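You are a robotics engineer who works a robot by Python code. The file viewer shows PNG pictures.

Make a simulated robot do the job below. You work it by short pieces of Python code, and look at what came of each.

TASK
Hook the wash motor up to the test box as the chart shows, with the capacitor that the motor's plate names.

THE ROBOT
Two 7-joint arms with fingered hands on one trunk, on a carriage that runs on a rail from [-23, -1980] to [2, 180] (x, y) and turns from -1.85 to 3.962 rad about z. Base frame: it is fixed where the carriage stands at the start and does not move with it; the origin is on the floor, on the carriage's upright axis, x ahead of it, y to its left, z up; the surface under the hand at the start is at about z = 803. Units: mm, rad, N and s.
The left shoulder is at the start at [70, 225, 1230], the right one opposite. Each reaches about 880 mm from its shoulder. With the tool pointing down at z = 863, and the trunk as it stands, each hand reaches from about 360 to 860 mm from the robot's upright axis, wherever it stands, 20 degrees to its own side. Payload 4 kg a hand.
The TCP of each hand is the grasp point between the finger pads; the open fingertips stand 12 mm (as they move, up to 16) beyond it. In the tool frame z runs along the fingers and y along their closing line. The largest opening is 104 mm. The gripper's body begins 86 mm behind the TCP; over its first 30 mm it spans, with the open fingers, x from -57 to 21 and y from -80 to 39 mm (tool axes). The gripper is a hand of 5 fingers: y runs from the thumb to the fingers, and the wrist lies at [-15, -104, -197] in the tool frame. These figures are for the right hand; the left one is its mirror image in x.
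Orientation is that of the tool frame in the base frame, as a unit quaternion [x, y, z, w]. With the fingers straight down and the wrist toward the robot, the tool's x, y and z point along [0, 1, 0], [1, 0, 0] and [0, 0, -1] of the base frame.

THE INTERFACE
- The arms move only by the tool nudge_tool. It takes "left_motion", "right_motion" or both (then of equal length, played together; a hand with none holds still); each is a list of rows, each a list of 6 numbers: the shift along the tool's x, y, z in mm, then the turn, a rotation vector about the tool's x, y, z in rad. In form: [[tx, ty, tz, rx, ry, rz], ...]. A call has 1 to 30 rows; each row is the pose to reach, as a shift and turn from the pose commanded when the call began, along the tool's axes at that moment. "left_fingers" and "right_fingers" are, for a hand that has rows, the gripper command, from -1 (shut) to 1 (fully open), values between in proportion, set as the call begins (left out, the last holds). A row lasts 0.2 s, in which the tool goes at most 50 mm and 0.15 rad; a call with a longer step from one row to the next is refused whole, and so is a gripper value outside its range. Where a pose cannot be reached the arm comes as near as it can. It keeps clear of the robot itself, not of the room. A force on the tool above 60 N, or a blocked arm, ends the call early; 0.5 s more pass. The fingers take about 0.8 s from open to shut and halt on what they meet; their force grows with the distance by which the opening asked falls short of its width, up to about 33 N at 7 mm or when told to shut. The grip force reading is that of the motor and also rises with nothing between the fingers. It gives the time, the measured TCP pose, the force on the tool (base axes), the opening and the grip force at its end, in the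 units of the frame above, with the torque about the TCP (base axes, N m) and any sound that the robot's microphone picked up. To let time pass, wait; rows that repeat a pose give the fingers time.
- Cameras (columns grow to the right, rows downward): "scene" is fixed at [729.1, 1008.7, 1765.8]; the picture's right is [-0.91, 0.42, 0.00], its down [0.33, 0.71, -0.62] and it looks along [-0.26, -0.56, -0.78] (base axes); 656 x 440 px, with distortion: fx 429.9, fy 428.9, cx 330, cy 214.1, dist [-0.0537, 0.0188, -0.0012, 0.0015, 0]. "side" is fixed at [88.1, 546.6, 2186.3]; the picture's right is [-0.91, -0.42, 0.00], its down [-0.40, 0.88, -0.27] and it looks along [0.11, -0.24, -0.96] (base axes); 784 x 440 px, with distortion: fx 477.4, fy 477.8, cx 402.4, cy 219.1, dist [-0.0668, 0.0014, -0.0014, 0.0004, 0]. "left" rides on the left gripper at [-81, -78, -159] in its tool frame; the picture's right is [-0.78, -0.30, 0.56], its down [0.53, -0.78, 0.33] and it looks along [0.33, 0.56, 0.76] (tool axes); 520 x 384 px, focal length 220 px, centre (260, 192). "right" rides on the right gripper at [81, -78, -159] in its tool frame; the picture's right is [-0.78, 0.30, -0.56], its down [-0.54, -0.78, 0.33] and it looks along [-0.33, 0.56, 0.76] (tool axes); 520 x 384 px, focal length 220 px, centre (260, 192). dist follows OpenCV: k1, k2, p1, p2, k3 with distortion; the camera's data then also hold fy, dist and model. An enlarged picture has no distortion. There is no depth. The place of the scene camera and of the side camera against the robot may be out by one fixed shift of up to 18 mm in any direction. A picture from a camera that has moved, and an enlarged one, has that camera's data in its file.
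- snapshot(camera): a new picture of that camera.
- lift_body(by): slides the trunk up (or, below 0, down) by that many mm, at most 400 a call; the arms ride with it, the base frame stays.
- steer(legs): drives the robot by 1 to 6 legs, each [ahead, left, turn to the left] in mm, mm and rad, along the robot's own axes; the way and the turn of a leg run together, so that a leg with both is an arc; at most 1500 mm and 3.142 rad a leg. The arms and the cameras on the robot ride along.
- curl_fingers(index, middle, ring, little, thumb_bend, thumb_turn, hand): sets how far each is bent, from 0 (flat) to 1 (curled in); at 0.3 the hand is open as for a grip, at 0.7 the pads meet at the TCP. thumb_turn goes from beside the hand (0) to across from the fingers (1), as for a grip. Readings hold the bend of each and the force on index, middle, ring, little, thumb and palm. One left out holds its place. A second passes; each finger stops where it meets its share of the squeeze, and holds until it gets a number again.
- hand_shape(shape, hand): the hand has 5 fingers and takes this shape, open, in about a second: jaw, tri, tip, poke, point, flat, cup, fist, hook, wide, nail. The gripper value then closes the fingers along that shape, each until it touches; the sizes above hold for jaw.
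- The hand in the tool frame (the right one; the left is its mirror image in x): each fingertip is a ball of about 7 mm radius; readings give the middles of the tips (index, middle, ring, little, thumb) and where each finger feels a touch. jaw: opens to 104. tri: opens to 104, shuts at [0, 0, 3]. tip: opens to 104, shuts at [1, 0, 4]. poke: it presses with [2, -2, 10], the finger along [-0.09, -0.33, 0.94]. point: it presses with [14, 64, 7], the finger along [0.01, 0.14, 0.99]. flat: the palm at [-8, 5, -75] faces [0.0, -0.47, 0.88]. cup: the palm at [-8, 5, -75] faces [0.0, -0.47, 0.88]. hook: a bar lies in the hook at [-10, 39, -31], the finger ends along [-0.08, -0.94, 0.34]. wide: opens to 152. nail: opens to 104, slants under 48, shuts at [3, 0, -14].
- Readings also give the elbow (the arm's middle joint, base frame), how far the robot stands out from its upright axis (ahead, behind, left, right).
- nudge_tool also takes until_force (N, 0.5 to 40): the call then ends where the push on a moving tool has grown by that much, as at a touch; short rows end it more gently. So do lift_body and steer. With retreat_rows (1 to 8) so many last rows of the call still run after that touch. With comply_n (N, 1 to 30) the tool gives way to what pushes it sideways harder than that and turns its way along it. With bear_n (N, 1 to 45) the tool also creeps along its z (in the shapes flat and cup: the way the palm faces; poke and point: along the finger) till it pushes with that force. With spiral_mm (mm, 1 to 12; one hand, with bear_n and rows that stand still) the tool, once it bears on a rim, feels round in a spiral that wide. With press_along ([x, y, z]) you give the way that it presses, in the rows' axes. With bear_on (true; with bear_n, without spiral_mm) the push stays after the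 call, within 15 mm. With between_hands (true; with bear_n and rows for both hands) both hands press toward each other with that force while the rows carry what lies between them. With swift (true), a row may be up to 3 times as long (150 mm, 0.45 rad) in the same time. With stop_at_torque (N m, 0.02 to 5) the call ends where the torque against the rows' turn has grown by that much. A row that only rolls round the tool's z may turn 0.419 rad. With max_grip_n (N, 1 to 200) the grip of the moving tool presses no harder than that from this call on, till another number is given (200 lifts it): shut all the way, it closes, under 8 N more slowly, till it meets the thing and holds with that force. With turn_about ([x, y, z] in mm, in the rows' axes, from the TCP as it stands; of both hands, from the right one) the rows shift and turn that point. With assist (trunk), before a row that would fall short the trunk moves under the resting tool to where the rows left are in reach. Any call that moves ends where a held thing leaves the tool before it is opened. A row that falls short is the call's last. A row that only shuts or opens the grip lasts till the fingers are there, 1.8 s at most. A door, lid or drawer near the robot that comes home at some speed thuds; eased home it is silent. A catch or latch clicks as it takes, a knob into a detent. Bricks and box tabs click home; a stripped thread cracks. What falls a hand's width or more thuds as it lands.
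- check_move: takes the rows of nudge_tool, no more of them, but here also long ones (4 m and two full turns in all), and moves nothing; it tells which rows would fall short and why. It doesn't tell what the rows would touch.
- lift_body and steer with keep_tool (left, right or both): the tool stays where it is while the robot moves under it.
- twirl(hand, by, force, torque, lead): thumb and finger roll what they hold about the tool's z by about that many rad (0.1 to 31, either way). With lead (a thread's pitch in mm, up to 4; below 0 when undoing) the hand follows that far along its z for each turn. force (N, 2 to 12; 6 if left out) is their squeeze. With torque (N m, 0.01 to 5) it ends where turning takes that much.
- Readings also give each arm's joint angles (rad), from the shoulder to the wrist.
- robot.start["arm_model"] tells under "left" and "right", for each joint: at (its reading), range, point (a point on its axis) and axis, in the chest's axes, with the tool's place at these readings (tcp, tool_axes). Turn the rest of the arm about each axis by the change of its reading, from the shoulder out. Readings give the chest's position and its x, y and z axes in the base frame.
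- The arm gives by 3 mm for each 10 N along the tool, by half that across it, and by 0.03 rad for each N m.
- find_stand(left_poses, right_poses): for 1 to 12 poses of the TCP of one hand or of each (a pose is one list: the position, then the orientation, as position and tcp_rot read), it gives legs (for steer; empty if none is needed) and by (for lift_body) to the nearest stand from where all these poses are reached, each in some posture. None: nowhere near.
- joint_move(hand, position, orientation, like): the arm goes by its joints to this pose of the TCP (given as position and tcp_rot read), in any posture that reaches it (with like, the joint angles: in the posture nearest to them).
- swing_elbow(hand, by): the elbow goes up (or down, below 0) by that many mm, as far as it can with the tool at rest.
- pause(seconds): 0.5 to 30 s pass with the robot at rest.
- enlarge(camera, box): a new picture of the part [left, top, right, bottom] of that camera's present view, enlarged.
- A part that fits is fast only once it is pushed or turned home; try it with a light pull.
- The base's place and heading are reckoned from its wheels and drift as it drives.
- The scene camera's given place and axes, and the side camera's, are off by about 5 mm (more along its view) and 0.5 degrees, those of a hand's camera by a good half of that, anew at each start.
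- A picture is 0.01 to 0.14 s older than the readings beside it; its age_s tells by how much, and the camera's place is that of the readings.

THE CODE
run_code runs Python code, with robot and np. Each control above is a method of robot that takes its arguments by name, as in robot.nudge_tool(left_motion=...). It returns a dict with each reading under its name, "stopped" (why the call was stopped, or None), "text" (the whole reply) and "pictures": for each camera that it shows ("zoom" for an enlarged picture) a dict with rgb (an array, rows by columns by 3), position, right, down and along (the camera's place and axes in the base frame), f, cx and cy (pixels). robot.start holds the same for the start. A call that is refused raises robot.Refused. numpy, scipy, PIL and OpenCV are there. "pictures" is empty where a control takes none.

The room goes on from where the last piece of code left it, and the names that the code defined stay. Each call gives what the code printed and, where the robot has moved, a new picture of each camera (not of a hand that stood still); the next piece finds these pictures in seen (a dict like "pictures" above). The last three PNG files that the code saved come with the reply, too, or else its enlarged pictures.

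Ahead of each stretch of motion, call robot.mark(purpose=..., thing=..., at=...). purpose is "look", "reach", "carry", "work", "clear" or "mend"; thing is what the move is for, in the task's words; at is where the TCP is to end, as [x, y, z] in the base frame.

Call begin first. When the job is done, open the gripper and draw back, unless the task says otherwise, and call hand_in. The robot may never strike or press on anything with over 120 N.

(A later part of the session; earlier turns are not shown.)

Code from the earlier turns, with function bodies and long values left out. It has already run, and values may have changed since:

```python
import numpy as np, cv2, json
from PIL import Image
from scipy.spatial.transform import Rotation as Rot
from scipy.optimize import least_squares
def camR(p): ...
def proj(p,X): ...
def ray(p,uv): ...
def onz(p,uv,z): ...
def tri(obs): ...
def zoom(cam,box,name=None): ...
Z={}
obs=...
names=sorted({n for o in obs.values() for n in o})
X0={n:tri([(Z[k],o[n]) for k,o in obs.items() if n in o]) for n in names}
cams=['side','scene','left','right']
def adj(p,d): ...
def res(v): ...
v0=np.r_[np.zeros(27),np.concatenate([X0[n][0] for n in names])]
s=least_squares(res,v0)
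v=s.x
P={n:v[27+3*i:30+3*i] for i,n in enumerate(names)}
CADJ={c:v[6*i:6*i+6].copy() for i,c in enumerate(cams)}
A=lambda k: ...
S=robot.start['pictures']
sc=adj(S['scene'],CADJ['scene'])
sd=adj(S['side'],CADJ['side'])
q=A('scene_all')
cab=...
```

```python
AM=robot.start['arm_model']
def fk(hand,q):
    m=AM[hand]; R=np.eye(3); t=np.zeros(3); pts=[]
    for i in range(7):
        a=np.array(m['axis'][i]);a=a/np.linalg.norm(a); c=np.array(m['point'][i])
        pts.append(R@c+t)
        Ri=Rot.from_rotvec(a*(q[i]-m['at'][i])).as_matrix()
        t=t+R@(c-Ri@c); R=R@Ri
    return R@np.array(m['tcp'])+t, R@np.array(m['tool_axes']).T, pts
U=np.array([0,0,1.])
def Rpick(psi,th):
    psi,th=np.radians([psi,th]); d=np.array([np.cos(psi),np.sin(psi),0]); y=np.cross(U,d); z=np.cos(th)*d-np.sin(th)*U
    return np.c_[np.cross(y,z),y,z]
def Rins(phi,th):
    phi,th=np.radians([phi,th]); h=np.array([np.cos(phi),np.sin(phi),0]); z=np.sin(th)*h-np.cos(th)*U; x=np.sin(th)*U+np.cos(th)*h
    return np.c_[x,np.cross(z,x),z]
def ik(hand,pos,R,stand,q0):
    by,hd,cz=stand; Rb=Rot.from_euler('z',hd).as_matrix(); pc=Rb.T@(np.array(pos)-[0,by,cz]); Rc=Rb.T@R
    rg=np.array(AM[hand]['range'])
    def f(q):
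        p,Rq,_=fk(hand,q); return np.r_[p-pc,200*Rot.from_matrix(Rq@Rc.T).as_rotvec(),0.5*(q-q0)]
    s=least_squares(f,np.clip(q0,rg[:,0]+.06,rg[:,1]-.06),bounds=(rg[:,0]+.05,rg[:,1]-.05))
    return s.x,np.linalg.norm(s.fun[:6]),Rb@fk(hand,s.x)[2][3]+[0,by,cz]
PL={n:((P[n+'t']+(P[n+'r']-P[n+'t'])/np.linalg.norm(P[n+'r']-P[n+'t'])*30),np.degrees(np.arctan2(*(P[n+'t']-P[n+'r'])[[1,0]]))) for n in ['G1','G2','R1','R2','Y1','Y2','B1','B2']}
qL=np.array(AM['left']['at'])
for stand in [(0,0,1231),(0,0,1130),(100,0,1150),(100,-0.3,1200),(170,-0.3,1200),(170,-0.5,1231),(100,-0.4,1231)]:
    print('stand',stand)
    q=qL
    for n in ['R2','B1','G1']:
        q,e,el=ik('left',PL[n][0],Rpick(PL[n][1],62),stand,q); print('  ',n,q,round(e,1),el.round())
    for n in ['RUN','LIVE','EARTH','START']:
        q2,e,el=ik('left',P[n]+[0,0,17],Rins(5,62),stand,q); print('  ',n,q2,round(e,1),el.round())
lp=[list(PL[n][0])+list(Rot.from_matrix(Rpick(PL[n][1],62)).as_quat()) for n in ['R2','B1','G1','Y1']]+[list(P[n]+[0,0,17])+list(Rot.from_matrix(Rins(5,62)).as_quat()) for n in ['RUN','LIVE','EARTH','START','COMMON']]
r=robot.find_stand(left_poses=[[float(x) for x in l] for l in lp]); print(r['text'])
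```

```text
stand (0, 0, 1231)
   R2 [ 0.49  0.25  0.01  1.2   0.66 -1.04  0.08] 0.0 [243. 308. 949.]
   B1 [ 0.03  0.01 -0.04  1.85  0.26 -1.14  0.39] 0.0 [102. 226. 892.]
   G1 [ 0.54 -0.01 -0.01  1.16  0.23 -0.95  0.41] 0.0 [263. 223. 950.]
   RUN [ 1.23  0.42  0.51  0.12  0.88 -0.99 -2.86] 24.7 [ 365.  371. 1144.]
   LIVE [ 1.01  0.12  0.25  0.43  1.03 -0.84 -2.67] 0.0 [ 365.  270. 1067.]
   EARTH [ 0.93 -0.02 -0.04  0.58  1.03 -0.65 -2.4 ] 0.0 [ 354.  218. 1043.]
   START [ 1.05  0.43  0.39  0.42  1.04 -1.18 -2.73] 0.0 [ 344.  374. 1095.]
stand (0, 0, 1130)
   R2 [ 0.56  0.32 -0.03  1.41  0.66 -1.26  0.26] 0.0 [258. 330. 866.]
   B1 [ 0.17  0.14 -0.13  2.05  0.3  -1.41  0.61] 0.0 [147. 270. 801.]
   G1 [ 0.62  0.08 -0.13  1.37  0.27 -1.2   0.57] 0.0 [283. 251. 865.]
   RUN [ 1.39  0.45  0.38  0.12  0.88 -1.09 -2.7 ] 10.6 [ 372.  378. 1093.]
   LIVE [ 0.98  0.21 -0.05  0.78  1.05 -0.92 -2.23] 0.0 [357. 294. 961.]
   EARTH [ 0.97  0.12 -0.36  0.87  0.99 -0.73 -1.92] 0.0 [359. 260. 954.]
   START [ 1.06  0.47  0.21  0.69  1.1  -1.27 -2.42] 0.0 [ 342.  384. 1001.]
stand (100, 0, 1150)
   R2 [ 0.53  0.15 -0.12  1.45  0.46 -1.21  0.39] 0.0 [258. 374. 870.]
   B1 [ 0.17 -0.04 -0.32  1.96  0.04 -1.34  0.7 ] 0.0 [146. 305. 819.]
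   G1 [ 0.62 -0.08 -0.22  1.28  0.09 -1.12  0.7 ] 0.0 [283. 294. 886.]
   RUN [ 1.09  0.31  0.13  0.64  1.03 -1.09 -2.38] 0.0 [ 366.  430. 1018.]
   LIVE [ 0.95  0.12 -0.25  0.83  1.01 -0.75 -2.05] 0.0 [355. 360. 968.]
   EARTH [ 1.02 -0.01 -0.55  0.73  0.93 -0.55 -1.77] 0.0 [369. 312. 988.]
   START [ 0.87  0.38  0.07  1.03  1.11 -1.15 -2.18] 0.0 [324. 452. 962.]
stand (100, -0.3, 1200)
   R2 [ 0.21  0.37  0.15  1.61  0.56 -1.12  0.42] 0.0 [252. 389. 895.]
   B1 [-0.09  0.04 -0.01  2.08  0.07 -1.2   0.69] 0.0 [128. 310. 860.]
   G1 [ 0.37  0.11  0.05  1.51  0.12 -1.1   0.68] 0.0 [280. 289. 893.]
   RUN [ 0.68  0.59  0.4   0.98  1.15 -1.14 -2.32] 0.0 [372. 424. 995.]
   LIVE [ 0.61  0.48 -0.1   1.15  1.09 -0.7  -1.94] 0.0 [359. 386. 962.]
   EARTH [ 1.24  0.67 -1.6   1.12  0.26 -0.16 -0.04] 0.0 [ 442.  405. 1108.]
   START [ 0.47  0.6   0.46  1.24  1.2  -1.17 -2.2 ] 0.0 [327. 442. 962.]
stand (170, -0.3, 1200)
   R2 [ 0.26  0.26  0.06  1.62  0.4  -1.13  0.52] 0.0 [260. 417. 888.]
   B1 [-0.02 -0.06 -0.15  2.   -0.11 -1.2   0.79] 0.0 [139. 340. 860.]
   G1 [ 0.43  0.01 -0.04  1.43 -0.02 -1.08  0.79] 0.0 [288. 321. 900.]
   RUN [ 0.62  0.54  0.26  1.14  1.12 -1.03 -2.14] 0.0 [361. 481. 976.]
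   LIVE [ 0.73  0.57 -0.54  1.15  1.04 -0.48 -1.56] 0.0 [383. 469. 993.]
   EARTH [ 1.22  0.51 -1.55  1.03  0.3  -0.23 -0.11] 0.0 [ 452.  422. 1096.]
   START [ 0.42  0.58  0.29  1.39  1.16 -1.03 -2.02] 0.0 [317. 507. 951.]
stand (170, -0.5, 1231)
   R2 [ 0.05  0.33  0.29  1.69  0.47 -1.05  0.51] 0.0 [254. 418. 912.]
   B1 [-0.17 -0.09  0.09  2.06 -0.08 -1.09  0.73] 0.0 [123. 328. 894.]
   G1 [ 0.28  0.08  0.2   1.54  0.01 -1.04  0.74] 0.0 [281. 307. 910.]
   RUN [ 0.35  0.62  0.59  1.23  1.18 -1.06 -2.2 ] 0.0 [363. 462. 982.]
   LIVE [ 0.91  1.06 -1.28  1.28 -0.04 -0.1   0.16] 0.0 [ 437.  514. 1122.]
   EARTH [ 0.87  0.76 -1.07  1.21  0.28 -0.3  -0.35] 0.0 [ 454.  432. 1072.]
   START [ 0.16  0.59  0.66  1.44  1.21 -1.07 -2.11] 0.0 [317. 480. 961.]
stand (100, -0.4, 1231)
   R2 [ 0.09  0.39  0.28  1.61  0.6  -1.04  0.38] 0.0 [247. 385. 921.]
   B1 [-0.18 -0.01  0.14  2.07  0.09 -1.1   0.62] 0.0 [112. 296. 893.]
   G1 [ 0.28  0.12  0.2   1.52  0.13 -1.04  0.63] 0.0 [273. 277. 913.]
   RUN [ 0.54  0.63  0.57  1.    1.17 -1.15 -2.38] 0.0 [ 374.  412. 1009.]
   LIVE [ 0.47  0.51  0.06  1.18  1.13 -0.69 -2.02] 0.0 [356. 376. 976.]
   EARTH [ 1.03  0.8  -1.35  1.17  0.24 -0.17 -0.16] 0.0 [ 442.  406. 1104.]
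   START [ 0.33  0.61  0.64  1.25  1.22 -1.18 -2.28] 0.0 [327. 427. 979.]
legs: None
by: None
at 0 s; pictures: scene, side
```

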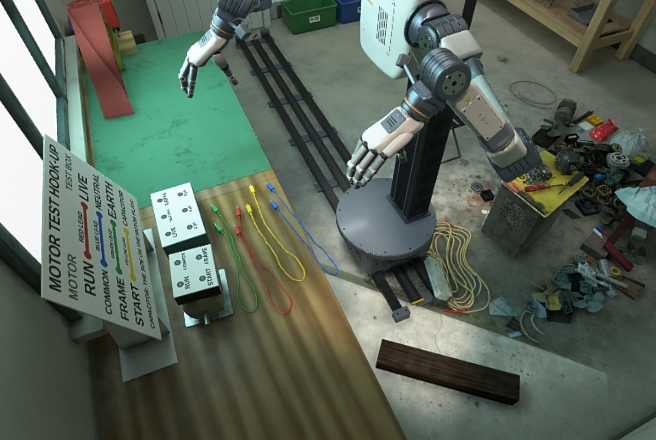

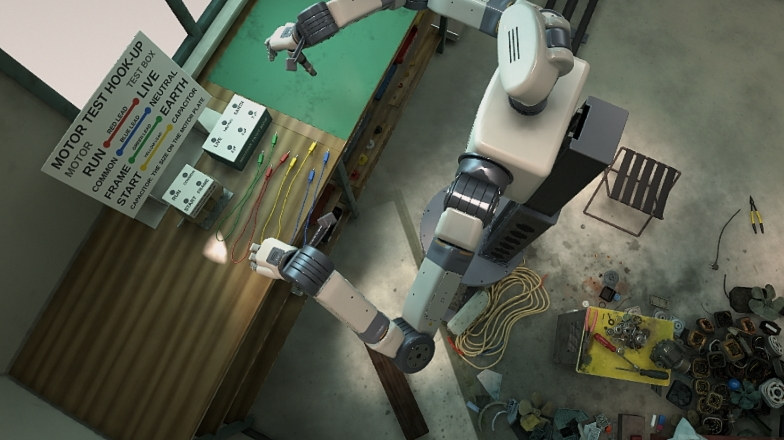

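```python
def pose7(p,R): return [float(x) for x in list(p)+list(Rot.from_matrix(R).as_quat())]
picks=[pose7(PL[n][0],Rpick(PL[n][1],62)) for n in ['R2','B1','G1','Y1']]
print('picks',robot.find_stand(left_poses=picks)['text'].replace('\n',' '))
for phi in [-10,5,20,30]:
    for n in ['RUN','LIVE','EARTH','START']:
        print(phi,n,robot.find_stand(left_poses=[pose7(P[n]+[0,0,17],Rins(phi,62))])['text'].replace('\n',' '))
    print(phi,'all',robot.find_stand(left_poses=picks+[pose7(P[n]+[0,0,17],Rins(phi,62)) for n in ['RUN','LIVE','EARTH','START']])['text'].replace('\n',' '))
```

```text
picks legs: [] by: -100.0
-10 RUN legs: None by: None
-10 LIVE legs: [[-0.8, -66.2, 0.0], [0.0, 0.0, -0.524]] by: -200.0
-10 EARTH legs: [[-0.8, -66.2, 0.0], [0.0, 0.0, -0.524]] by: -200.0
-10 START legs: None by: None
-10 all legs: None by: None
5 RUN legs: None by: None
5 LIVE legs: [[-0.8, -66.2, 0.0], [0.0, 0.0, -0.524]] by: -200.0
5 EARTH legs: [[-0.8, -66.2, 0.0], [0.0, 0.0, -0.524]] by: -100.0
5 START legs: None by: None
5 all legs: None by: None
20 RUN legs: [[-0.8, -66.2, 0.0], [0.0, 0.0, -0.524]] by: -100.0
20 LIVE legs: [[-0.8, -66.2, 0.0], [0.0, 0.0, -0.524]] by: -200.0
20 EARTH legs: [[-0.8, -66.2, 0.0], [0.0, 0.0, -0.262]] by: -200.0
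20 START legs: [] by: -100.0
20 all legs: [[-0.8, -66.2, 0.0], [0.0, 0.0, -0.524]] by: -100.0
30 RUN legs: [] by: -100.0
30 LIVE legs: [[-0.8, -66.2, 0.0], [0.0, 0.0, -0.524]] by: -100.0
30 EARTH legs: [[-0.8, -66.2, 0.0], [0.0, 0.0, -0.262]] by: -200.0
30 START legs: [] by: -100.0
30 all legs: [[-0.8, -66.2, 0.0], [0.0, 0.0, -0.524]] by: -100.0
at 0 s; pictures: scene, side
```

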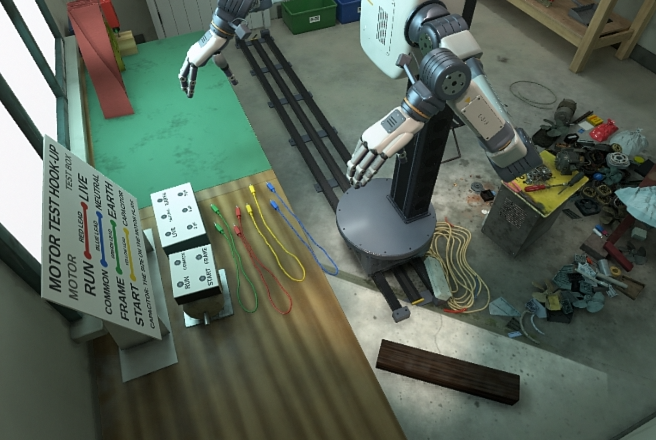

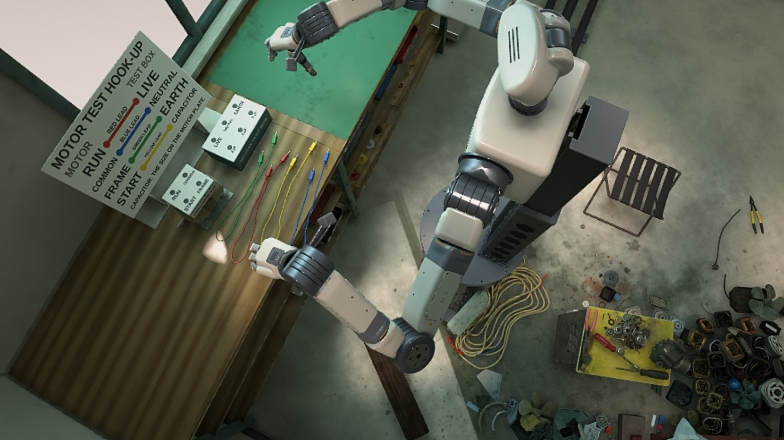

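```python
ST=robot.start
def cur(hand,r=None):
    r=r or ST
    return np.array(r[hand+'_position'],float),Rot.from_quat(r[hand+'_tcp_rot']).as_matrix()
def rel(p0,R0,p,R): return [float(x) for x in list(R0.T@(np.array(p)-p0))+list(Rot.from_matrix(R0.T@R).as_rotvec())]
p0,R0=cur('left')
for n,phi in [('LIVE',5),('LIVE',20),('EARTH',5),('EARTH',20),('RUN',20),('RUN',30),('START',5)]:
    rows=[rel(p0,R0,PL['R2'][0]+[0,0,60],Rpick(PL['R2'][1],62)),rel(p0,R0,PL['R2'][0],Rpick(PL['R2'][1],62)),rel(p0,R0,PL['R2'][0]+[0,0,60],Rpick(PL['R2'][1],62)),rel(p0,R0,P[n]+[0,0,60],Rins(phi,62)),rel(p0,R0,P[n]+[0,0,17],Rins(phi,62))]
    r=robot.check_move(left_motion=rows); print(n,phi,r['text'])
print(r.keys())
```

```text
LIVE 5 every row is in reach
left fingertips at the last pose, as now bent (base frame): [[854.0, 186.0, 891.0], [862.0, 186.0, 906.0], [867.0, 185.0, 922.0], [857.0, 187.0, 945.0], [845.0, 303.0, 897.0]]
LIVE 20 every row is in reach
left fingertips at the last pose, as now bent (base frame): [[868.0, 189.0, 891.0], [877.0, 191.0, 906.0], [882.0, 192.0, 922.0], [871.0, 191.0, 945.0], [830.0, 300.0, 897.0]]
EARTH 5 every row is in reach
left fingertips at the last pose, as now bent (base frame): [[852.0, 60.0, 891.0], [861.0, 60.0, 906.0], [866.0, 59.0, 922.0], [856.0, 61.0, 945.0], [844.0, 177.0, 897.0]]
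EARTH 20 every row is in reach
left fingertips at the last pose, as now bent (base frame): [[867.0, 63.0, 891.0], [876.0, 65.0, 906.0], [880.0, 66.0, 922.0], [870.0, 65.0, 945.0], [829.0, 174.0, 897.0]]
RUN 20 every row is in reach
left fingertips at the last pose, as now bent (base frame): [[862.0, 389.0, 946.0], [871.0, 391.0, 961.0], [876.0, 392.0, 977.0], [866.0, 391.0, 1000.0], [824.0, 500.0, 952.0]]
RUN 30 every row is in reach
left fingertips at the last pose, as now bent (base frame): [[872.0, 393.0, 946.0], [880.0, 397.0, 960.0], [884.0, 398.0, 977.0], [874.0, 396.0, 1000.0], [815.0, 496.0, 952.0]]
START 5 every row is in reach
left fingertips at the last pose, as now bent (base frame): [[798.0, 391.0, 946.0], [807.0, 391.0, 961.0], [812.0, 390.0, 977.0], [802.0, 392.0, 1000.0], [790.0, 508.0, 952.0]]
dict_keys(['stopped', 'text', 'every row is in reach', 'left fingertips at the last pose, as now bent (base frame)', 'pictures'])
at 0 s; pictures: scene, side
```

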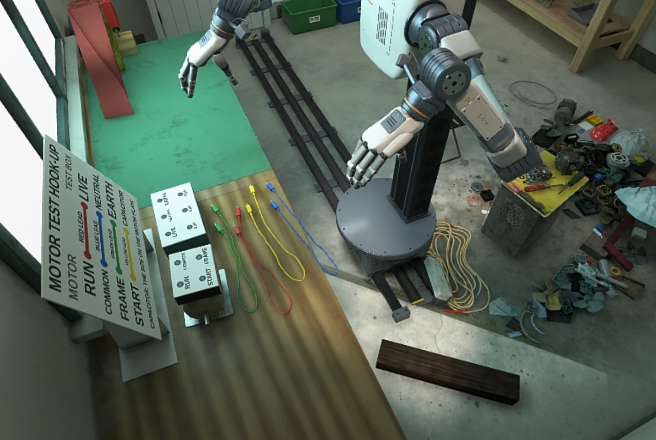

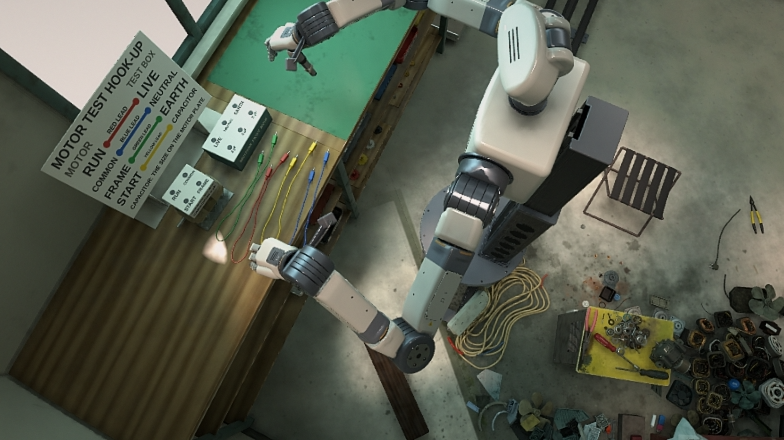

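```python
for stand in [(0,-0.3,1131),(0,-0.3,1170),(0,-0.4,1150)]:
    print('stand',stand)
    q=np.array([0.3,0.6,0.2,1.6,0.7,-1.2,0.3])
    for n in ['R1','B1','G1']:
        q1,e,el=ik('left',PL[n][0],Rpick(PL[n][1],58),stand,q); print('  ',n,q1,round(e,1),el.round())
    q=np.array([0.8,0.5,0.2,1.1,1.1,-1.,-2.2])
    for n,phi in [('RUN',20),('COMMON',15),('LIVE',5),('EARTH',0),('START',12),('C4',0)]:
        q2,e,el=ik('left',P[n]+[0,0,17],Rins(phi,58),stand,q); print('  ',n,q2,round(e,1),el.round())
CAMT={'left':(np.array([-81,-78,-159.]),None),'right':(np.array([81,-78,-159.]),None)}
for h in CAMT:
    p0,R0=cur(h); c=S[h]; CAMT[h]=(R0.T@(c['position']-p0), camR(c)@R0); print(h,CAMT[h])
def handcam(h,p,R):
    t,M=CAMT[h]; W=M@R.T
    return dict(position=p+R@t,right=W[0],down=W[1],along=W[2],f=220.5,cx=260.,cy=192.)
stand=(0,-0.3,1150)
qR=np.array(AM['right']['at'])
Rstd=np.array([[0,1,0],[1,0,0],[0,0,-1.]])
for pos,yaw,pit in [((720,-90,950),60,15),((720,-80,960),70,25),((740,-70,980),60,30),((720,-60,960),55,25)]:
    R=Rot.from_euler('z',yaw,degrees=True).as_matrix()@Rot.from_euler('y',-pit,degrees=True).as_matrix()@Rstd
    q,e,el=ik('right',pos,R,stand,qR); c=handcam('right',np.array(pos,float),R)
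    print(pos,yaw,pit,q,round(e,1),el.round(),'cam',c['position'])
    print({n:proj(c,P[n])[0].round().tolist() for n in ['RUN','START','LIVE','EARTH','C4','R1t','B1t','G1t']})
print('red thing',tri([(sc,(133,116)),(S['right'],(480,228))]), onz(sc,(133,116),800),onz(sc,(105,122),800))
```

```text
stand (0, -0.3, 1131)
   R1 [ 0.23  0.55  0.24  1.63  0.98 -1.3   0.18] 0.0 [269. 343. 856.]
   B1 [-0.13  0.26  0.26  2.24  0.46 -1.33  0.67] 0.0 [140. 289. 804.]
   G1 [ 0.34  0.36  0.15  1.65  0.43 -1.22  0.66] 0.0 [288. 273. 838.]
   RUN [ 0.76  0.76  0.32  0.97  1.05 -1.1  -2.01] 0.0 [376. 370. 969.]
   COMMON [ 0.71  0.7   0.31  1.11  1.04 -1.14 -1.95] 0.0 [372. 354. 949.]
   LIVE [ 0.69  0.52  0.2   1.14  1.03 -1.08 -2.  ] 0.0 [377. 298. 917.]
   EARTH [ 0.73  0.36  0.09  1.2   0.9  -1.05 -1.91] 0.0 [386. 242. 908.]
   START [ 0.6   0.8   0.46  1.1   1.19 -1.26 -2.09] 0.0 [346. 390. 951.]
   C4 [ 0.53  0.45  0.2   1.46  1.   -1.15 -1.87] 0.0 [341. 290. 878.]
stand (0, -0.3, 1170)
   R1 [ 0.2   0.52  0.23  1.56  0.98 -1.22  0.11] 0.0 [259. 336. 887.]
   B1 [-0.18  0.22  0.25  2.16  0.45 -1.21  0.61] 0.0 [119. 282. 841.]
   G1 [ 0.3   0.33  0.16  1.59  0.43 -1.12  0.61] 0.0 [276. 268. 870.]
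   RUN [ 0.71  0.74  0.35  0.93  1.08 -1.04 -2.08] 0.0 [370. 365. 995.]
   COMMON [ 0.66  0.67  0.33  1.08  1.07 -1.09 -2.02] 0.0 [364. 350. 974.]
   LIVE [ 0.66  0.49  0.21  1.09  1.06 -1.02 -2.09] 0.0 [370. 294. 946.]
   EARTH [ 0.69  0.34  0.1   1.14  0.94 -0.98 -1.99] 0.0 [377. 239. 937.]
   START [ 0.55  0.77  0.48  1.06  1.21 -1.21 -2.16] 0.0 [339. 384. 976.]
   C4 [ 0.48  0.43  0.21  1.4   1.02 -1.08 -1.95] 0.0 [329. 286. 907.]
stand (0, -0.4, 1150)
   R1 [ 0.08  0.56  0.4   1.65  1.01 -1.27  0.14] 0.0 [264. 337. 869.]
   B1 [-0.24  0.21  0.41  2.25  0.49 -1.27  0.61] 0.0 [126. 276. 824.]
   G1 [ 0.22  0.39  0.28  1.69  0.46 -1.18  0.64] 0.0 [284. 271. 849.]
   RUN [ 0.58  0.83  0.51  1.01  1.09 -1.1  -2.03] 0.0 [378. 363. 972.]
   COMMON [ 0.54  0.75  0.5   1.16  1.07 -1.15 -1.98] 0.0 [373. 347. 952.]
   LIVE [ 0.55  0.58  0.34  1.2   1.07 -1.07 -2.02] 0.0 [376. 295. 921.]
   EARTH [ 0.61  0.44  0.19  1.27  0.94 -1.04 -1.91] 0.0 [386. 241. 910.]
   START [ 0.44  0.82  0.68  1.13  1.19 -1.29 -2.13] 0.0 [352. 375. 955.]
   C4 [ 0.4   0.5   0.35  1.51  1.03 -1.14 -1.9 ] 0.0 [338. 283. 884.]
left (array([ -81.07,  -79.57, -160.73]), array([[-0.78, -0.3 ,  0.56],
       [ 0.53, -0.78,  0.33],
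       [ 0.33,  0.55,  0.76]]))
right (array([  80.4,  -77.2, -159.5]), array([[-0.77,  0.3 , -0.56],
       [-0.54, -0.78,  0.33],
       [-0.33,  0.56,  0.76]]))
(720, -90, 950) 60 15 [ 1.38 -0.22 -0.64  0.33  1.37 -1.15 -1.08] 0.0 [ 337. -251. 1103.] cam [ 592.45 -150.13 1084.08]
{'RUN': [234.0, 30.0], 'START': [216.0, 16.0], 'LIVE': [242.0, 103.0], 'EARTH': [256.0, 147.0], 'C4': [224.0, 113.0], 'R1t': [126.0, 125.0], 'B1t': [15.0, 128.0], 'G1t': [174.0, 155.0]}
(720, -80, 960) 70 25 [ 1.43 -0.24 -0.58  0.12  1.6  -1.21 -1.43] 9.6 [ 340. -243. 1121.] cam [ 597.46 -181.59 1071.93]
{'RUN': [242.0, 92.0], 'START': [227.0, 80.0], 'LIVE': [245.0, 148.0], 'EARTH': [257.0, 185.0], 'C4': [229.0, 153.0], 'R1t': [138.0, 159.0], 'B1t': [38.0, 151.0], 'G1t': [178.0, 188.0]}
(740, -70, 980) 60 30 [ 1.38 -0.24 -0.46  0.24  1.49 -1.07 -1.29] 0.1 [ 338. -246. 1105.] cam [ 597.07 -156.77 1079.53]
{'RUN': [194.0, 88.0], 'START': [176.0, 76.0], 'LIVE': [205.0, 149.0], 'EARTH': [222.0, 189.0], 'C4': [187.0, 158.0], 'R1t': [79.0, 175.0], 'B1t': [-66.0, 184.0], 'G1t': [133.0, 203.0]}
(720, -60, 960) 55 25 [ 1.19 -0.12 -0.68  0.71  1.36 -1.   -0.88] 0.0 [ 320. -278. 1041.] cam [ 575.35 -126.42 1071.93]
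{'RUN': [199.0, 60.0], 'START': [180.0, 47.0], 'LIVE': [215.0, 130.0], 'EARTH': [236.0, 173.0], 'C4': [200.0, 142.0], 'R1t': [93.0, 163.0], 'B1t': [-47.0, 181.0], 'G1t': [150.0, 190.0]}
red thing (array([ 761.97,  -57.92, 1162.63]), [121.55297689515845, 121.55297689515842]) [ 878.32 -416.92  800.  ] [ 977.12 -425.88  800.  ]
at 0 s; pictures: none, as the robot has not moved
```

```python
stand=(0,-0.3,1150)
Rb=Rot.from_euler('z',-0.3).as_matrix()
def wfk(h,q):
    p,R,pts=fk(h,q); o=np.array([0,0,1150.]); return Rb@p+o,Rb@R,[Rb@x+o for x in pts]
rg=np.array(AM['right']['range']); lo=rg[:,0]+.25; hi=rg[:,1]-.25; lo[1]=0.02; lo[3]=0.65
def f(q):
    p,R,pts=wfk('right',q); c=handcam('right',p,R)
    uv=proj(c,[830,270,910])[0]
    return np.r_[(c['position']-[740,-130,1060])/[25,50,25],(uv-[150,170])/30,max(0,p[1]+50)/10,max(0,930-p[2])/10,max(0,p[0]-830)/10,(q-qR)*0.8]
s=least_squares(f,np.clip(qR,lo+.01,hi-.01),bounds=(lo,hi)); q=s.x
pR,RR,pts=wfk('right',q); c=handcam('right',pR,RR)
print(q,pR,RR,c['position'],pts[3],pts[5],sep='\n')
print({n:proj(c,P[n])[0].round().tolist() for n in ['RUN','START','LIVE','EARTH','C4','R1t','B1t','G1t']})
print(np.degrees(Rot.from_matrix(RR@(Rb@Rstd).T).as_rotvec()))
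```

```text
[ 1.26  0.02 -1.12  0.68  1.95 -1.15  1.34]
[671.53 -47.65 962.11]
[[ 0.9   0.44 -0.08]
 [ 0.07  0.03  1.  ]
 [ 0.44 -0.9  -0.  ]]
[ 722.26 -203.39 1067.16]
[ 315.56 -321.45 1053.8 ]
[ 627.81 -248.74 1049.9 ]
{'RUN': [113.0, 196.0], 'START': [124.0, 213.0], 'LIVE': [150.0, 155.0], 'EARTH': [168.0, 125.0], 'C4': [176.0, 169.0], 'R1t': [250.0, 210.0], 'B1t': [297.0, 252.0], 'G1t': [242.0, 174.0]}
[ 82.53  39.62 -33.13]
at 0 s; pictures: none, as the robot has not moved
```

```python
from scipy.spatial.transform import Slerp
from scipy.interpolate import PchipInterpolator
def show(r,h='left'):
    print('t',r.get('time_s'),'stopped:',r.get('stopped'))
    print('  pos',r[h+'_position'],'F',r[h+'_ft_force'],'T',r[h+'_wrist_torque'],'w',r[h+'_width'],'grip',r[h+'_grip_force'],'ff',r[h+'_finger forces'])
    print('  q',r[h+'_joint angles'],'elbow',r[h+'_elbow'],'chest',r.get('chest position'))
    ex=[k for k in r if not k.startswith(('left_','right_')) and k not in('stopped','text','time_s','pictures','trunk travel left (down, up)','robot x, y, heading','stands out','chest position','chest axes')]
    for k in ex: print('  ',k,':',r[k])
def do(fn,**kw):
    global ST
    r=fn(**kw); ST={**ST,**r}; show(r); return r
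def mark(purpose,thing,at): robot.mark(purpose=purpose,thing=thing,at=[float(round(x,1)) for x in at])
mark('reach','red lead plug',PL['R1'][0])
r=do(robot.steer,legs=[[0,0,-0.3]])
r=do(robot.lift_body,by=-80)
r=do(robot.hand_shape,shape='tip',hand='left')
print(r['text'])
```

```text
t 1.5 stopped: None
  pos [515.8, 354.8, 1155.9] F [-0.1, 0.0, -0.5] T [0.01, -0.01, -0.01] w 103.7 grip 0.1 ff [0.1, 0.0, 0.1, 0.1, 0.1, 0.0]
  q [-0.086, 1.187, 0.857, 2.065, 1.36, -1.78, 0.197] elbow [230.9, 502.1, 1117.7] chest [0.0, 1.6, 1230.8]
t 3.1 stopped: None
  pos [514.8, 353.3, 1076.6] F [-0.4, 0.1, 0.6] T [0.0, 0.01, 0.04] w 103.7 grip 0.0 ff [0.1, 0.1, 0.1, 0.0, 0.1, 0.1]
  q [-0.084, 1.183, 0.855, 2.066, 1.356, -1.78, 0.195] elbow [229.6, 496.6, 1034.5] chest [-1.9, -0.3, 1153.7]
t 4.0 stopped: None
  pos [514.6, 353.0, 1075.8] F [0.0, -0.5, 0.6] T [-0.03, -0.02, 0.01] w 102.9 grip 0.1 ff [0.0, 0.0, 0.1, 0.1, 0.1, 0.1]
  q [-0.084, 1.182, 0.855, 2.068, 1.354, -1.78, 0.194] elbow [229.6, 496.6, 1034.5] chest [-1.4, -0.2, 1153.7]
time_s: 4.0
left_position: [514.6, 353.0, 1075.8]
left_tcp_rot: [0.804, 0.595, 0.0, -0.001]
left_ft_force: [0.0, -0.5, 0.6]
left_wrist_torque: [-0.03, -0.02, 0.01]
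left_width: 102.9
left_grip_force: 0.1
left_shape: tip
left_bend: [0.31, 0.9, 0.92, 0.92, 0.3, 0.97]
left_finger forces: [0.0, 0.0, 0.1, 0.1, 0.1, 0.1]
left_fingertips: [[-0.5, 57.8, 2.6], [8.3, -3.3, -42.8], [25.1, -7.2, -50.0], [36.1, -8.4, -54.7], [-0.1, -59.6, 1.5]]
left_joint angles: [-0.084, 1.182, 0.855, 2.068, 1.354, -1.78, 0.194]
left_elbow: [229.6, 496.6, 1034.5]
right_position: [606.8, -144.8, 1051.7]
right_tcp_rot: [0.804, 0.595, 0.0, 0.0]
right_ft_force: [0.2, -0.2, 0.5]
right_wrist_torque: [0.02, 0.0, 0.01]
right_width: 103.6
right_grip_force: 0.0
right_shape: jaw
right_bend: [0.3, 0.3, 0.3, 0.3, 0.3, 0.97]
right_finger forces: [0.0, 0.0, 0.0, 0.0, 0.0, 0.0]
right_fingertips: [[5.7, 58.2, 3.6], [-11.0, 59.8, 4.2], [-28.7, 59.3, -0.7], [-43.8, 57.1, -18.7], [0.2, -59.2, 1.9]]
right_joint angles: [1.484, 0.134, -1.148, 1.442, 0.806, -1.705, 1.091]
right_elbow: [317.1, -360.6, 1129.0]
trunk travel left (down, up): [-645.0, 295.0]
robot x, y, heading: [4.2, -1.8, -0.294]
stands out: [741.0, 234.0, 611.0, 2146.0]
chest position: [-1.4, -0.2, 1153.7]
chest axes: [[0.9561, -0.2931, 0.0001], [0.2931, 0.9561, 0.0], [-0.0001, 0.0, 1.0]]
at 4 s; pictures: scene, right, left, side
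```

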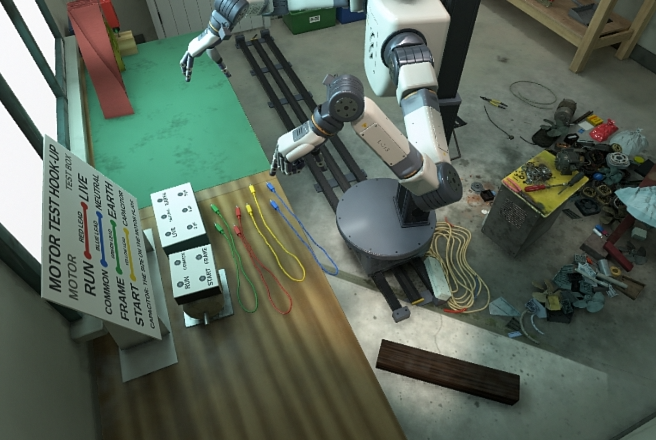

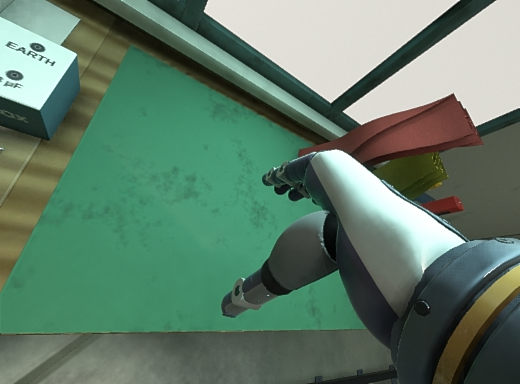

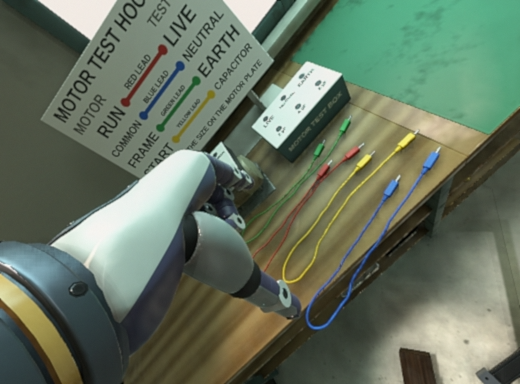

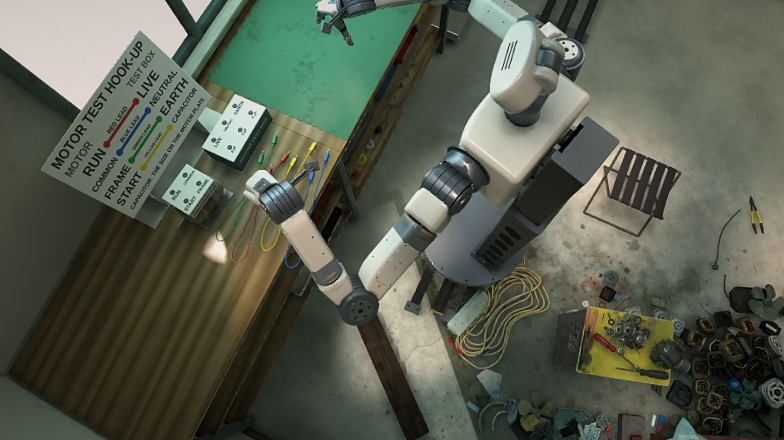

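```python
p1,R1=cur('left')
def drawgrid(p,name,pos,R,scale=1,extra=[]):
    im=np.ascontiguousarray(p['rgb']).copy()
    for t in ST['left_fingertips']+extra:
        u=proj(p,pos+R@np.array(t))[0]; cv2.circle(im,tuple(int(round(x)) for x in u),3,(255,0,0),-1)
    u=proj(p,pos)[0]; cv2.drawMarker(im,tuple(int(round(x)) for x in u),(255,255,0),0,12)
    Image.fromarray(im).save(name)
z=zoom('scene',[250,110,360,184]); zs=adj(z,CADJ['scene']); drawgrid(zs,'a1.png',p1,R1)
z=zoom('left',[160,130,330,330]); zl=z; drawgrid(adj(z,CADJ['left']),'a2.png',p1,R1)
Z['left1_box']=zoom('left',[245,55,365,145],'a3.png')
```

```text
at 4 s; pictures: a1.png, a2.png, a3.png
```

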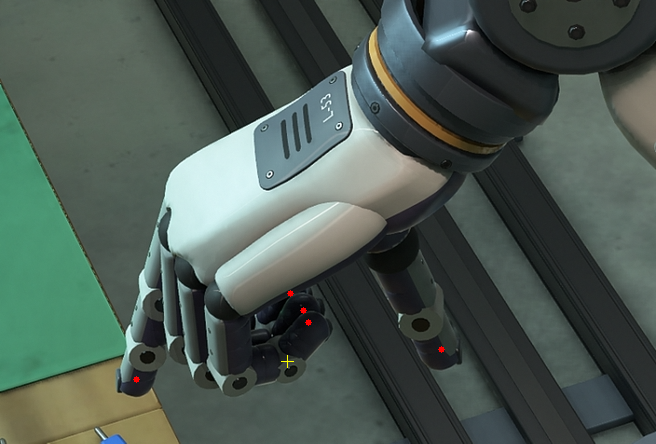

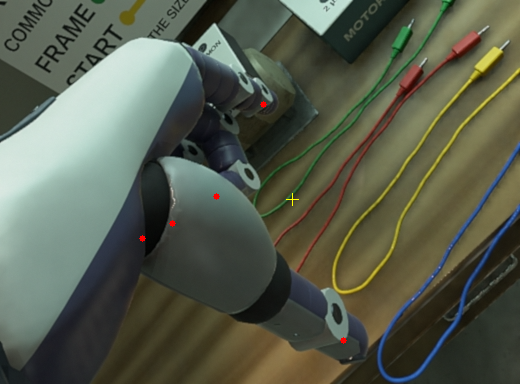

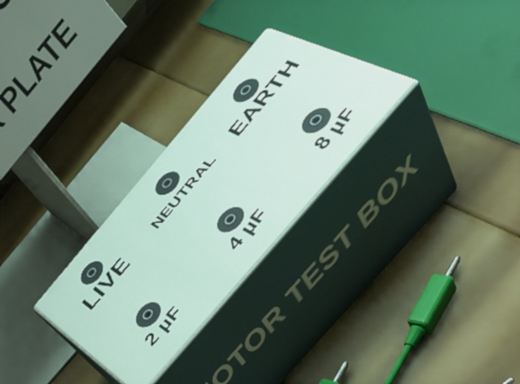

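```python
def toolplane(p,uv,pos,R,ax,val):
    o,d=ray(p,uv); o=R.T@(o-pos); d=R.T@d; return o+d*(val-o[ax])/d[ax]
for nm,uv,x in [('little DIP',(290,371),46),('little PIP',(237,382),49),('little MCP',(218,298),50),('ring PIP',(202,377),34),('mid PIP',(178,348),17),('idx DIP',(146,357),5),('idx PIP',(156,305),4),('thumb IP',(421,324),7),('idx tip',(137,379),0),('th tip',(443,352),0)]:
    print(nm,toolplane(zs,uv,p1,R1,0,x))
zl2=adj(zl,CADJ['left'])
for nm,uv,x in [('mid DIP',(249,175),2),('mid PIP',(228,120),3),('idx DIP',(263,90),-8),('idx PIP',(245,76),-9),('thumb IP',(336,313),-8)]:
    print(nm,toolplane(zl2,uv,p1,R1,0,x))
z=zoom('scene',[268,140,322,178],'a1.png')
z=zoom('side',[235,150,335,230],'a2.png')
```

```text
little DIP [ 46.    -0.38 -40.76]
little PIP [ 49.    18.85 -40.75]
little MCP [ 50.    22.02 -83.45]
ring PIP [ 34.    31.54 -29.77]
mid PIP [ 17.    39.53 -28.82]
idx DIP [  5.    52.43 -13.85]
idx PIP [  4.    45.98 -39.05]
thumb IP [  7.   -51.45 -19.78]
idx tip [ 0.   57.41  2.34]
th tip [  0.   -60.18   3.16]
mid DIP [  2.     6.94 -26.23]
mid PIP [  3.    35.74 -28.88]
idx DIP [-8.   56.77 -7.5 ]
idx PIP [ -9.    57.01 -22.94]
thumb IP [ -8.   -52.38 -11.94]
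at 4 s; pictures: a1.png, a2.png
```

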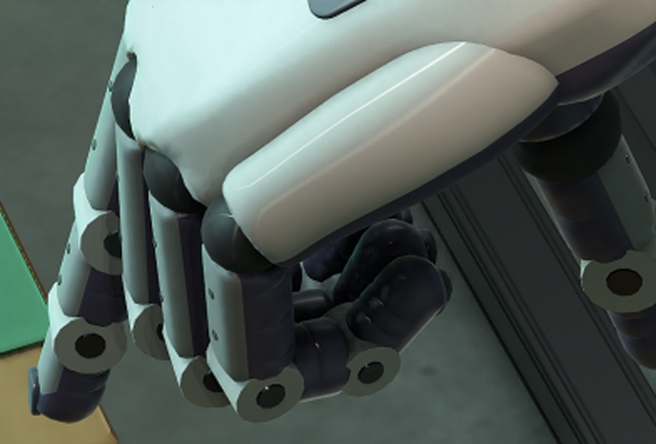

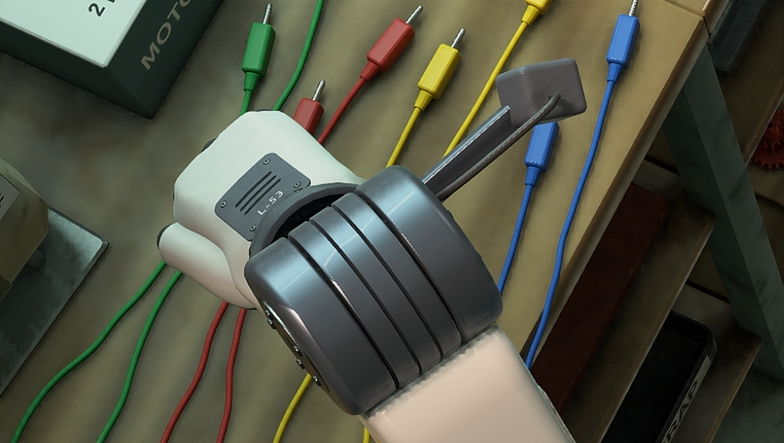

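```python
TH=62
def path(hand,wps,vmax=42,wmax=0.135,n=None,r=None):
    """smooth rows through waypoints [(pos,R),...] from the present pose"""
    p0,R0=cur(hand,r); Ps=np.array([p0]+[np.array(w[0],float) for w in wps]); Rs=Rot.from_matrix([R0]+[w[1] for w in wps])
    seg=[max(np.linalg.norm(Ps[i+1]-Ps[i])/vmax,(Rs[i].inv()*Rs[i+1]).magnitude()/wmax,1e-3) for i in range(len(wps))]
    s=np.r_[0,np.cumsum(seg)]; fp=PchipInterpolator(s,Ps) if len(wps)>1 else (lambda t: Ps[0]+np.outer(t/s[-1],Ps[1]-Ps[0])); fr=Slerp(s,Rs)
    N=n or max(2,int(np.ceil(s[-1])))
    while True:
        w=np.ones(N)
        if N>=5: w[0]=0.55; w[-1]=0.4; w[-2]=0.8
        elif N>=3: w[-1]=0.6
        t=np.minimum(np.cumsum(w)/w.sum()*s[-1],s[-1]); pp=fp(t); rr=fr(t)
        allp=np.vstack([p0,pp]); allr=Rot.concatenate([Rs[0],rr])
        if np.linalg.norm(np.diff(allp,axis=0),axis=1).max()<=min(48,vmax*1.12) and (allr[:-1].inv()*allr[1:]).magnitude().max()<=0.144: break
        N+=1
    return [rel(p0,R0,pp[i],rr[i].as_matrix()) for i in range(N)]
def gval(w): return float(-1+2*w/103.0)
print(R1.T@(zl['position']-p1), camR(zl)@R1)
Z['left1_pl']=zoom('left',[305,110,445,214])
Z['right1_box']=zoom('right',[0,20,110,102])
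POSE={'left1':cur('left'),'right1':cur('right'),'left':cur('left',robot.start),'right':cur('right',robot.start)}
pRo=np.array([668,-62,965.]); RRo=RR.copy()
g,psi=PL['R1']; Rp=Rpick(psi,TH)
L=path('left',[(g+[-10,25,110],Rpick(psi-2,TH+3)),(g+[0,0,42],Rp)]); Rr=path('right',[(pRo,RRo)])
N=max(len(L),len(Rr)); L=path('left',[(g+[-10,25,110],Rpick(psi-2,TH+3)),(g+[0,0,42],Rp)],n=N); Rr=path('right',[(pRo,RRo)],n=N)
print(N,len(L),len(Rr)); print(robot.check_move(left_motion=L,right_motion=Rr)['text'])
```

```text
[ -81.4   -79.05 -159.27] [[-0.78 -0.3   0.56]
 [ 0.53 -0.78  0.33]
 [ 0.33  0.56  0.76]]
14 14 14
every row is in reach
left fingertips at the last pose, as now bent (base frame): [[713.0, 176.0, 846.0], [657.0, 215.0, 882.0], [656.0, 233.0, 880.0], [656.0, 245.0, 881.0], [597.0, 195.0, 846.0]]
right fingertips at the last pose, as now bent (base frame): [[699.0, -57.0, 916.0], [684.0, -57.0, 908.0], [669.0, -62.0, 900.0], [656.0, -82.0, 895.0], [642.0, -62.0, 1018.0]]
at 4 s; pictures: scene, side, 068_zoom.png, 069_zoom.png
```

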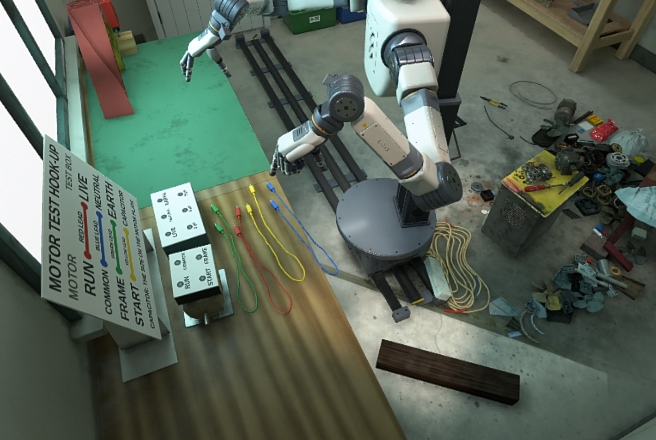

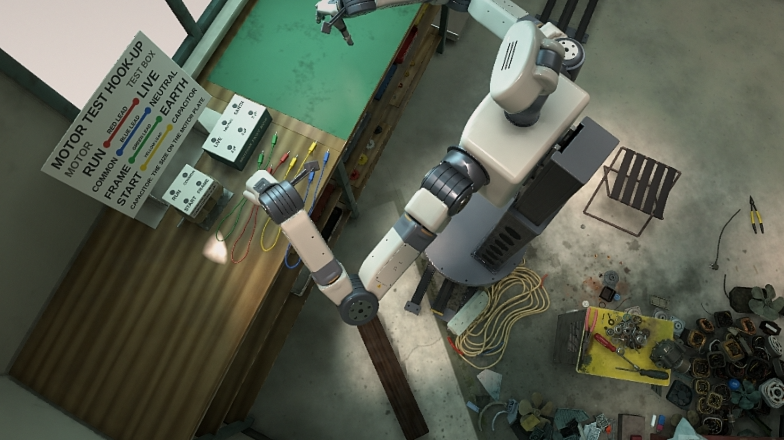

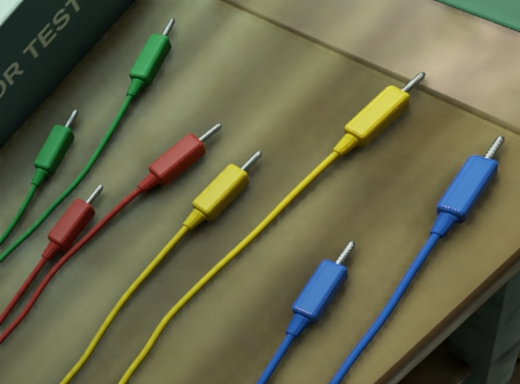

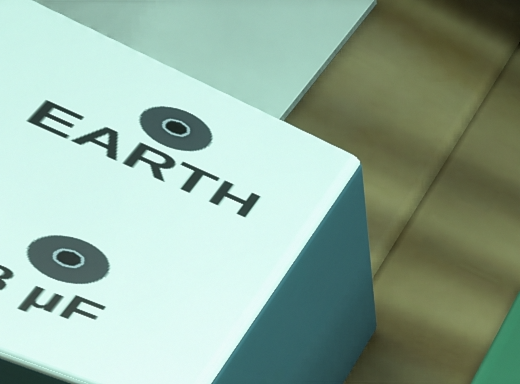

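```python
obs['left1_box']=dict(EARTH=(246,90),NEUTRAL=(167,183),LIVE=(92,272),C8=(316.5,120),C4=(230.5,219.5),C2=(148,314.5))
obs['left1_pl']=dict(G1t=(173,18.5),G1r=(131,95),G2t=(76,110),G2r=(35,184),R1t=(220,125),R1r=(141,188),R2t=(101.5,185.5),R2r=(45,257),Y1t=(424,73),Y1r=(336,152),Y2t=(261,151.5),Y2r=(187,226),B1t=(503,136),B1r=(436,235),B2t=(352.5,242),B2r=(292,334))
obs['right1_box']=dict(EARTH=(176,128),C8=(68.5,258))
mark('reach','red lead plug',g+[0,0,42])
r=do(robot.nudge_tool,left_motion=L,right_motion=Rr,left_fingers=gval(20))
print(r['left_fingertips'],r['left_bend']); show(r,'right')
```

```text
t 7.3 stopped: None
  pos [656.8, 187.6, 847.5] F [-0.8, 0.1, -0.4] T [0.0, -0.01, 0.02] w 18.4 grip 0.0 ff [0.1, 0.1, 0.0, 0.0, 0.0, 0.0]
  q [0.288, 1.044, -0.26, 1.684, 1.239, -0.911, 0.489] elbow [281.7, 452.6, 986.1] chest [-0.6, -1.3, 1149.8]
   left joints allow a turn about the tool's z of : [2.094, -3.142]
   right joints allow a turn about the tool's z of : [0.175, -1.745]
[[0.3, 16.6, 3.6], [8.9, -3.7, -46.6], [25.1, -6.5, -55.1], [36.8, -8.3, -63.0], [0.4, -17.9, 3.1]] [0.62, 0.93, 0.95, 0.96, 0.63, 1.0]
t 7.3 stopped: None
  pos [667.7, -62.1, 966.3] F [0.7, -0.6, 0.6] T [0.0, 0.0, -0.03] w 103.6 grip 0.1 ff [0.0, 0.0, 0.1, 0.0, 0.1, 0.0]
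  q [1.143, -0.026, -0.71, 0.717, 1.553, -1.311, 1.377] elbow [308.1, -306.4, 1024.1] chest [-0.6, -1.3, 1149.8]
   left joints allow a turn about the tool's z of : [2.094, -3.142]
   right joints allow a turn about the tool's z of : [0.175, -1.745]
at 7 s; pictures: scene, right, left, side
```

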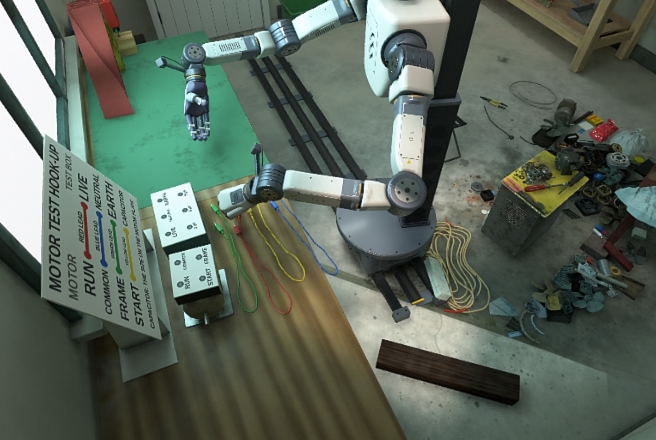

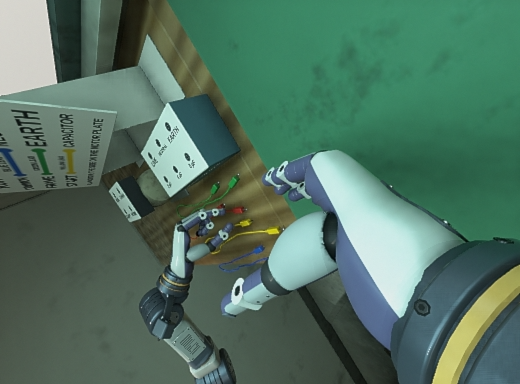

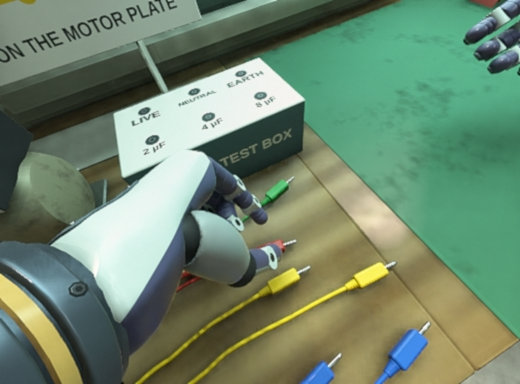

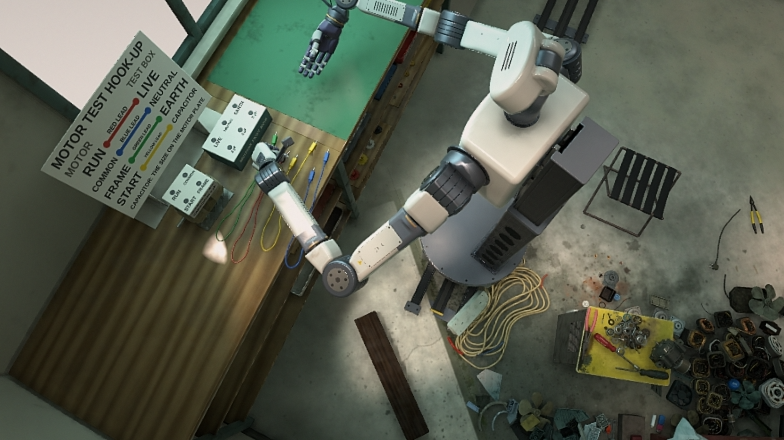

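```python
POSE['left2']=cur('left'); POSE['right2']=cur('right')
Z['left2_box']=zoom('left',[120,50,290,176],'a1.png')
Z['left2_pl']=zoom('left',[225,165,375,310],'a2.png')
Z['right2_pl']=zoom('right',[185,168,295,262],'a3.png')
print(POSE['left2'][1].T@(Z['left2_box']['position']-POSE['left2'][0]))
print(POSE['right2'][1].T@(Z['right2_pl']['position']-POSE['right2'][0]))
```

```text
[ -84.19  -79.87 -159.24]
[  80.24  -77.63 -160.76]
at 7 s; pictures: a1.png, a2.png, a3.png
```

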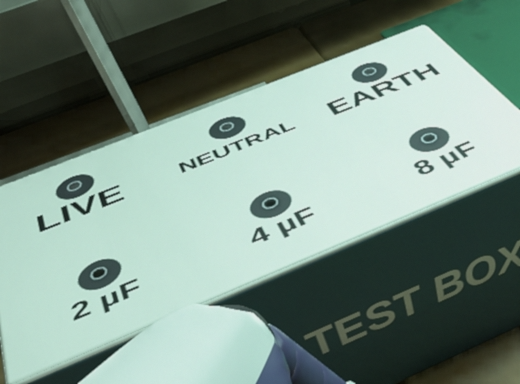

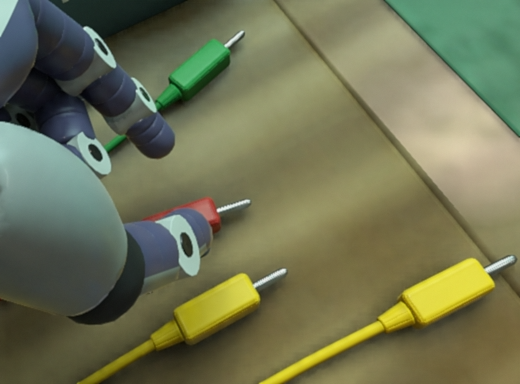

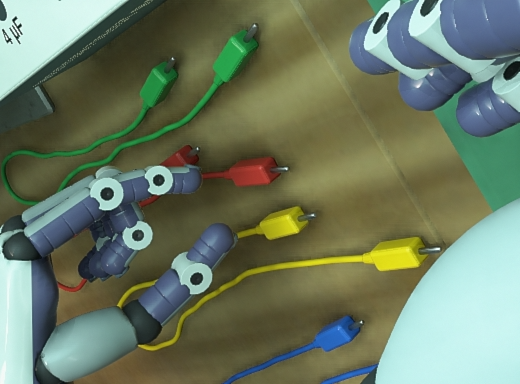

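```python
Z['right2_box']=zoom('right',[125,118,225,192],'a1.png')
Z['right2_mot']=zoom('right',[90,175,160,227],'a2.png')
Z['left2_pl2']=zoom('left',[290,250,470,384],'a3.png')
```

```text
at 7 s; pictures: a1.png, a2.png, a3.png
```

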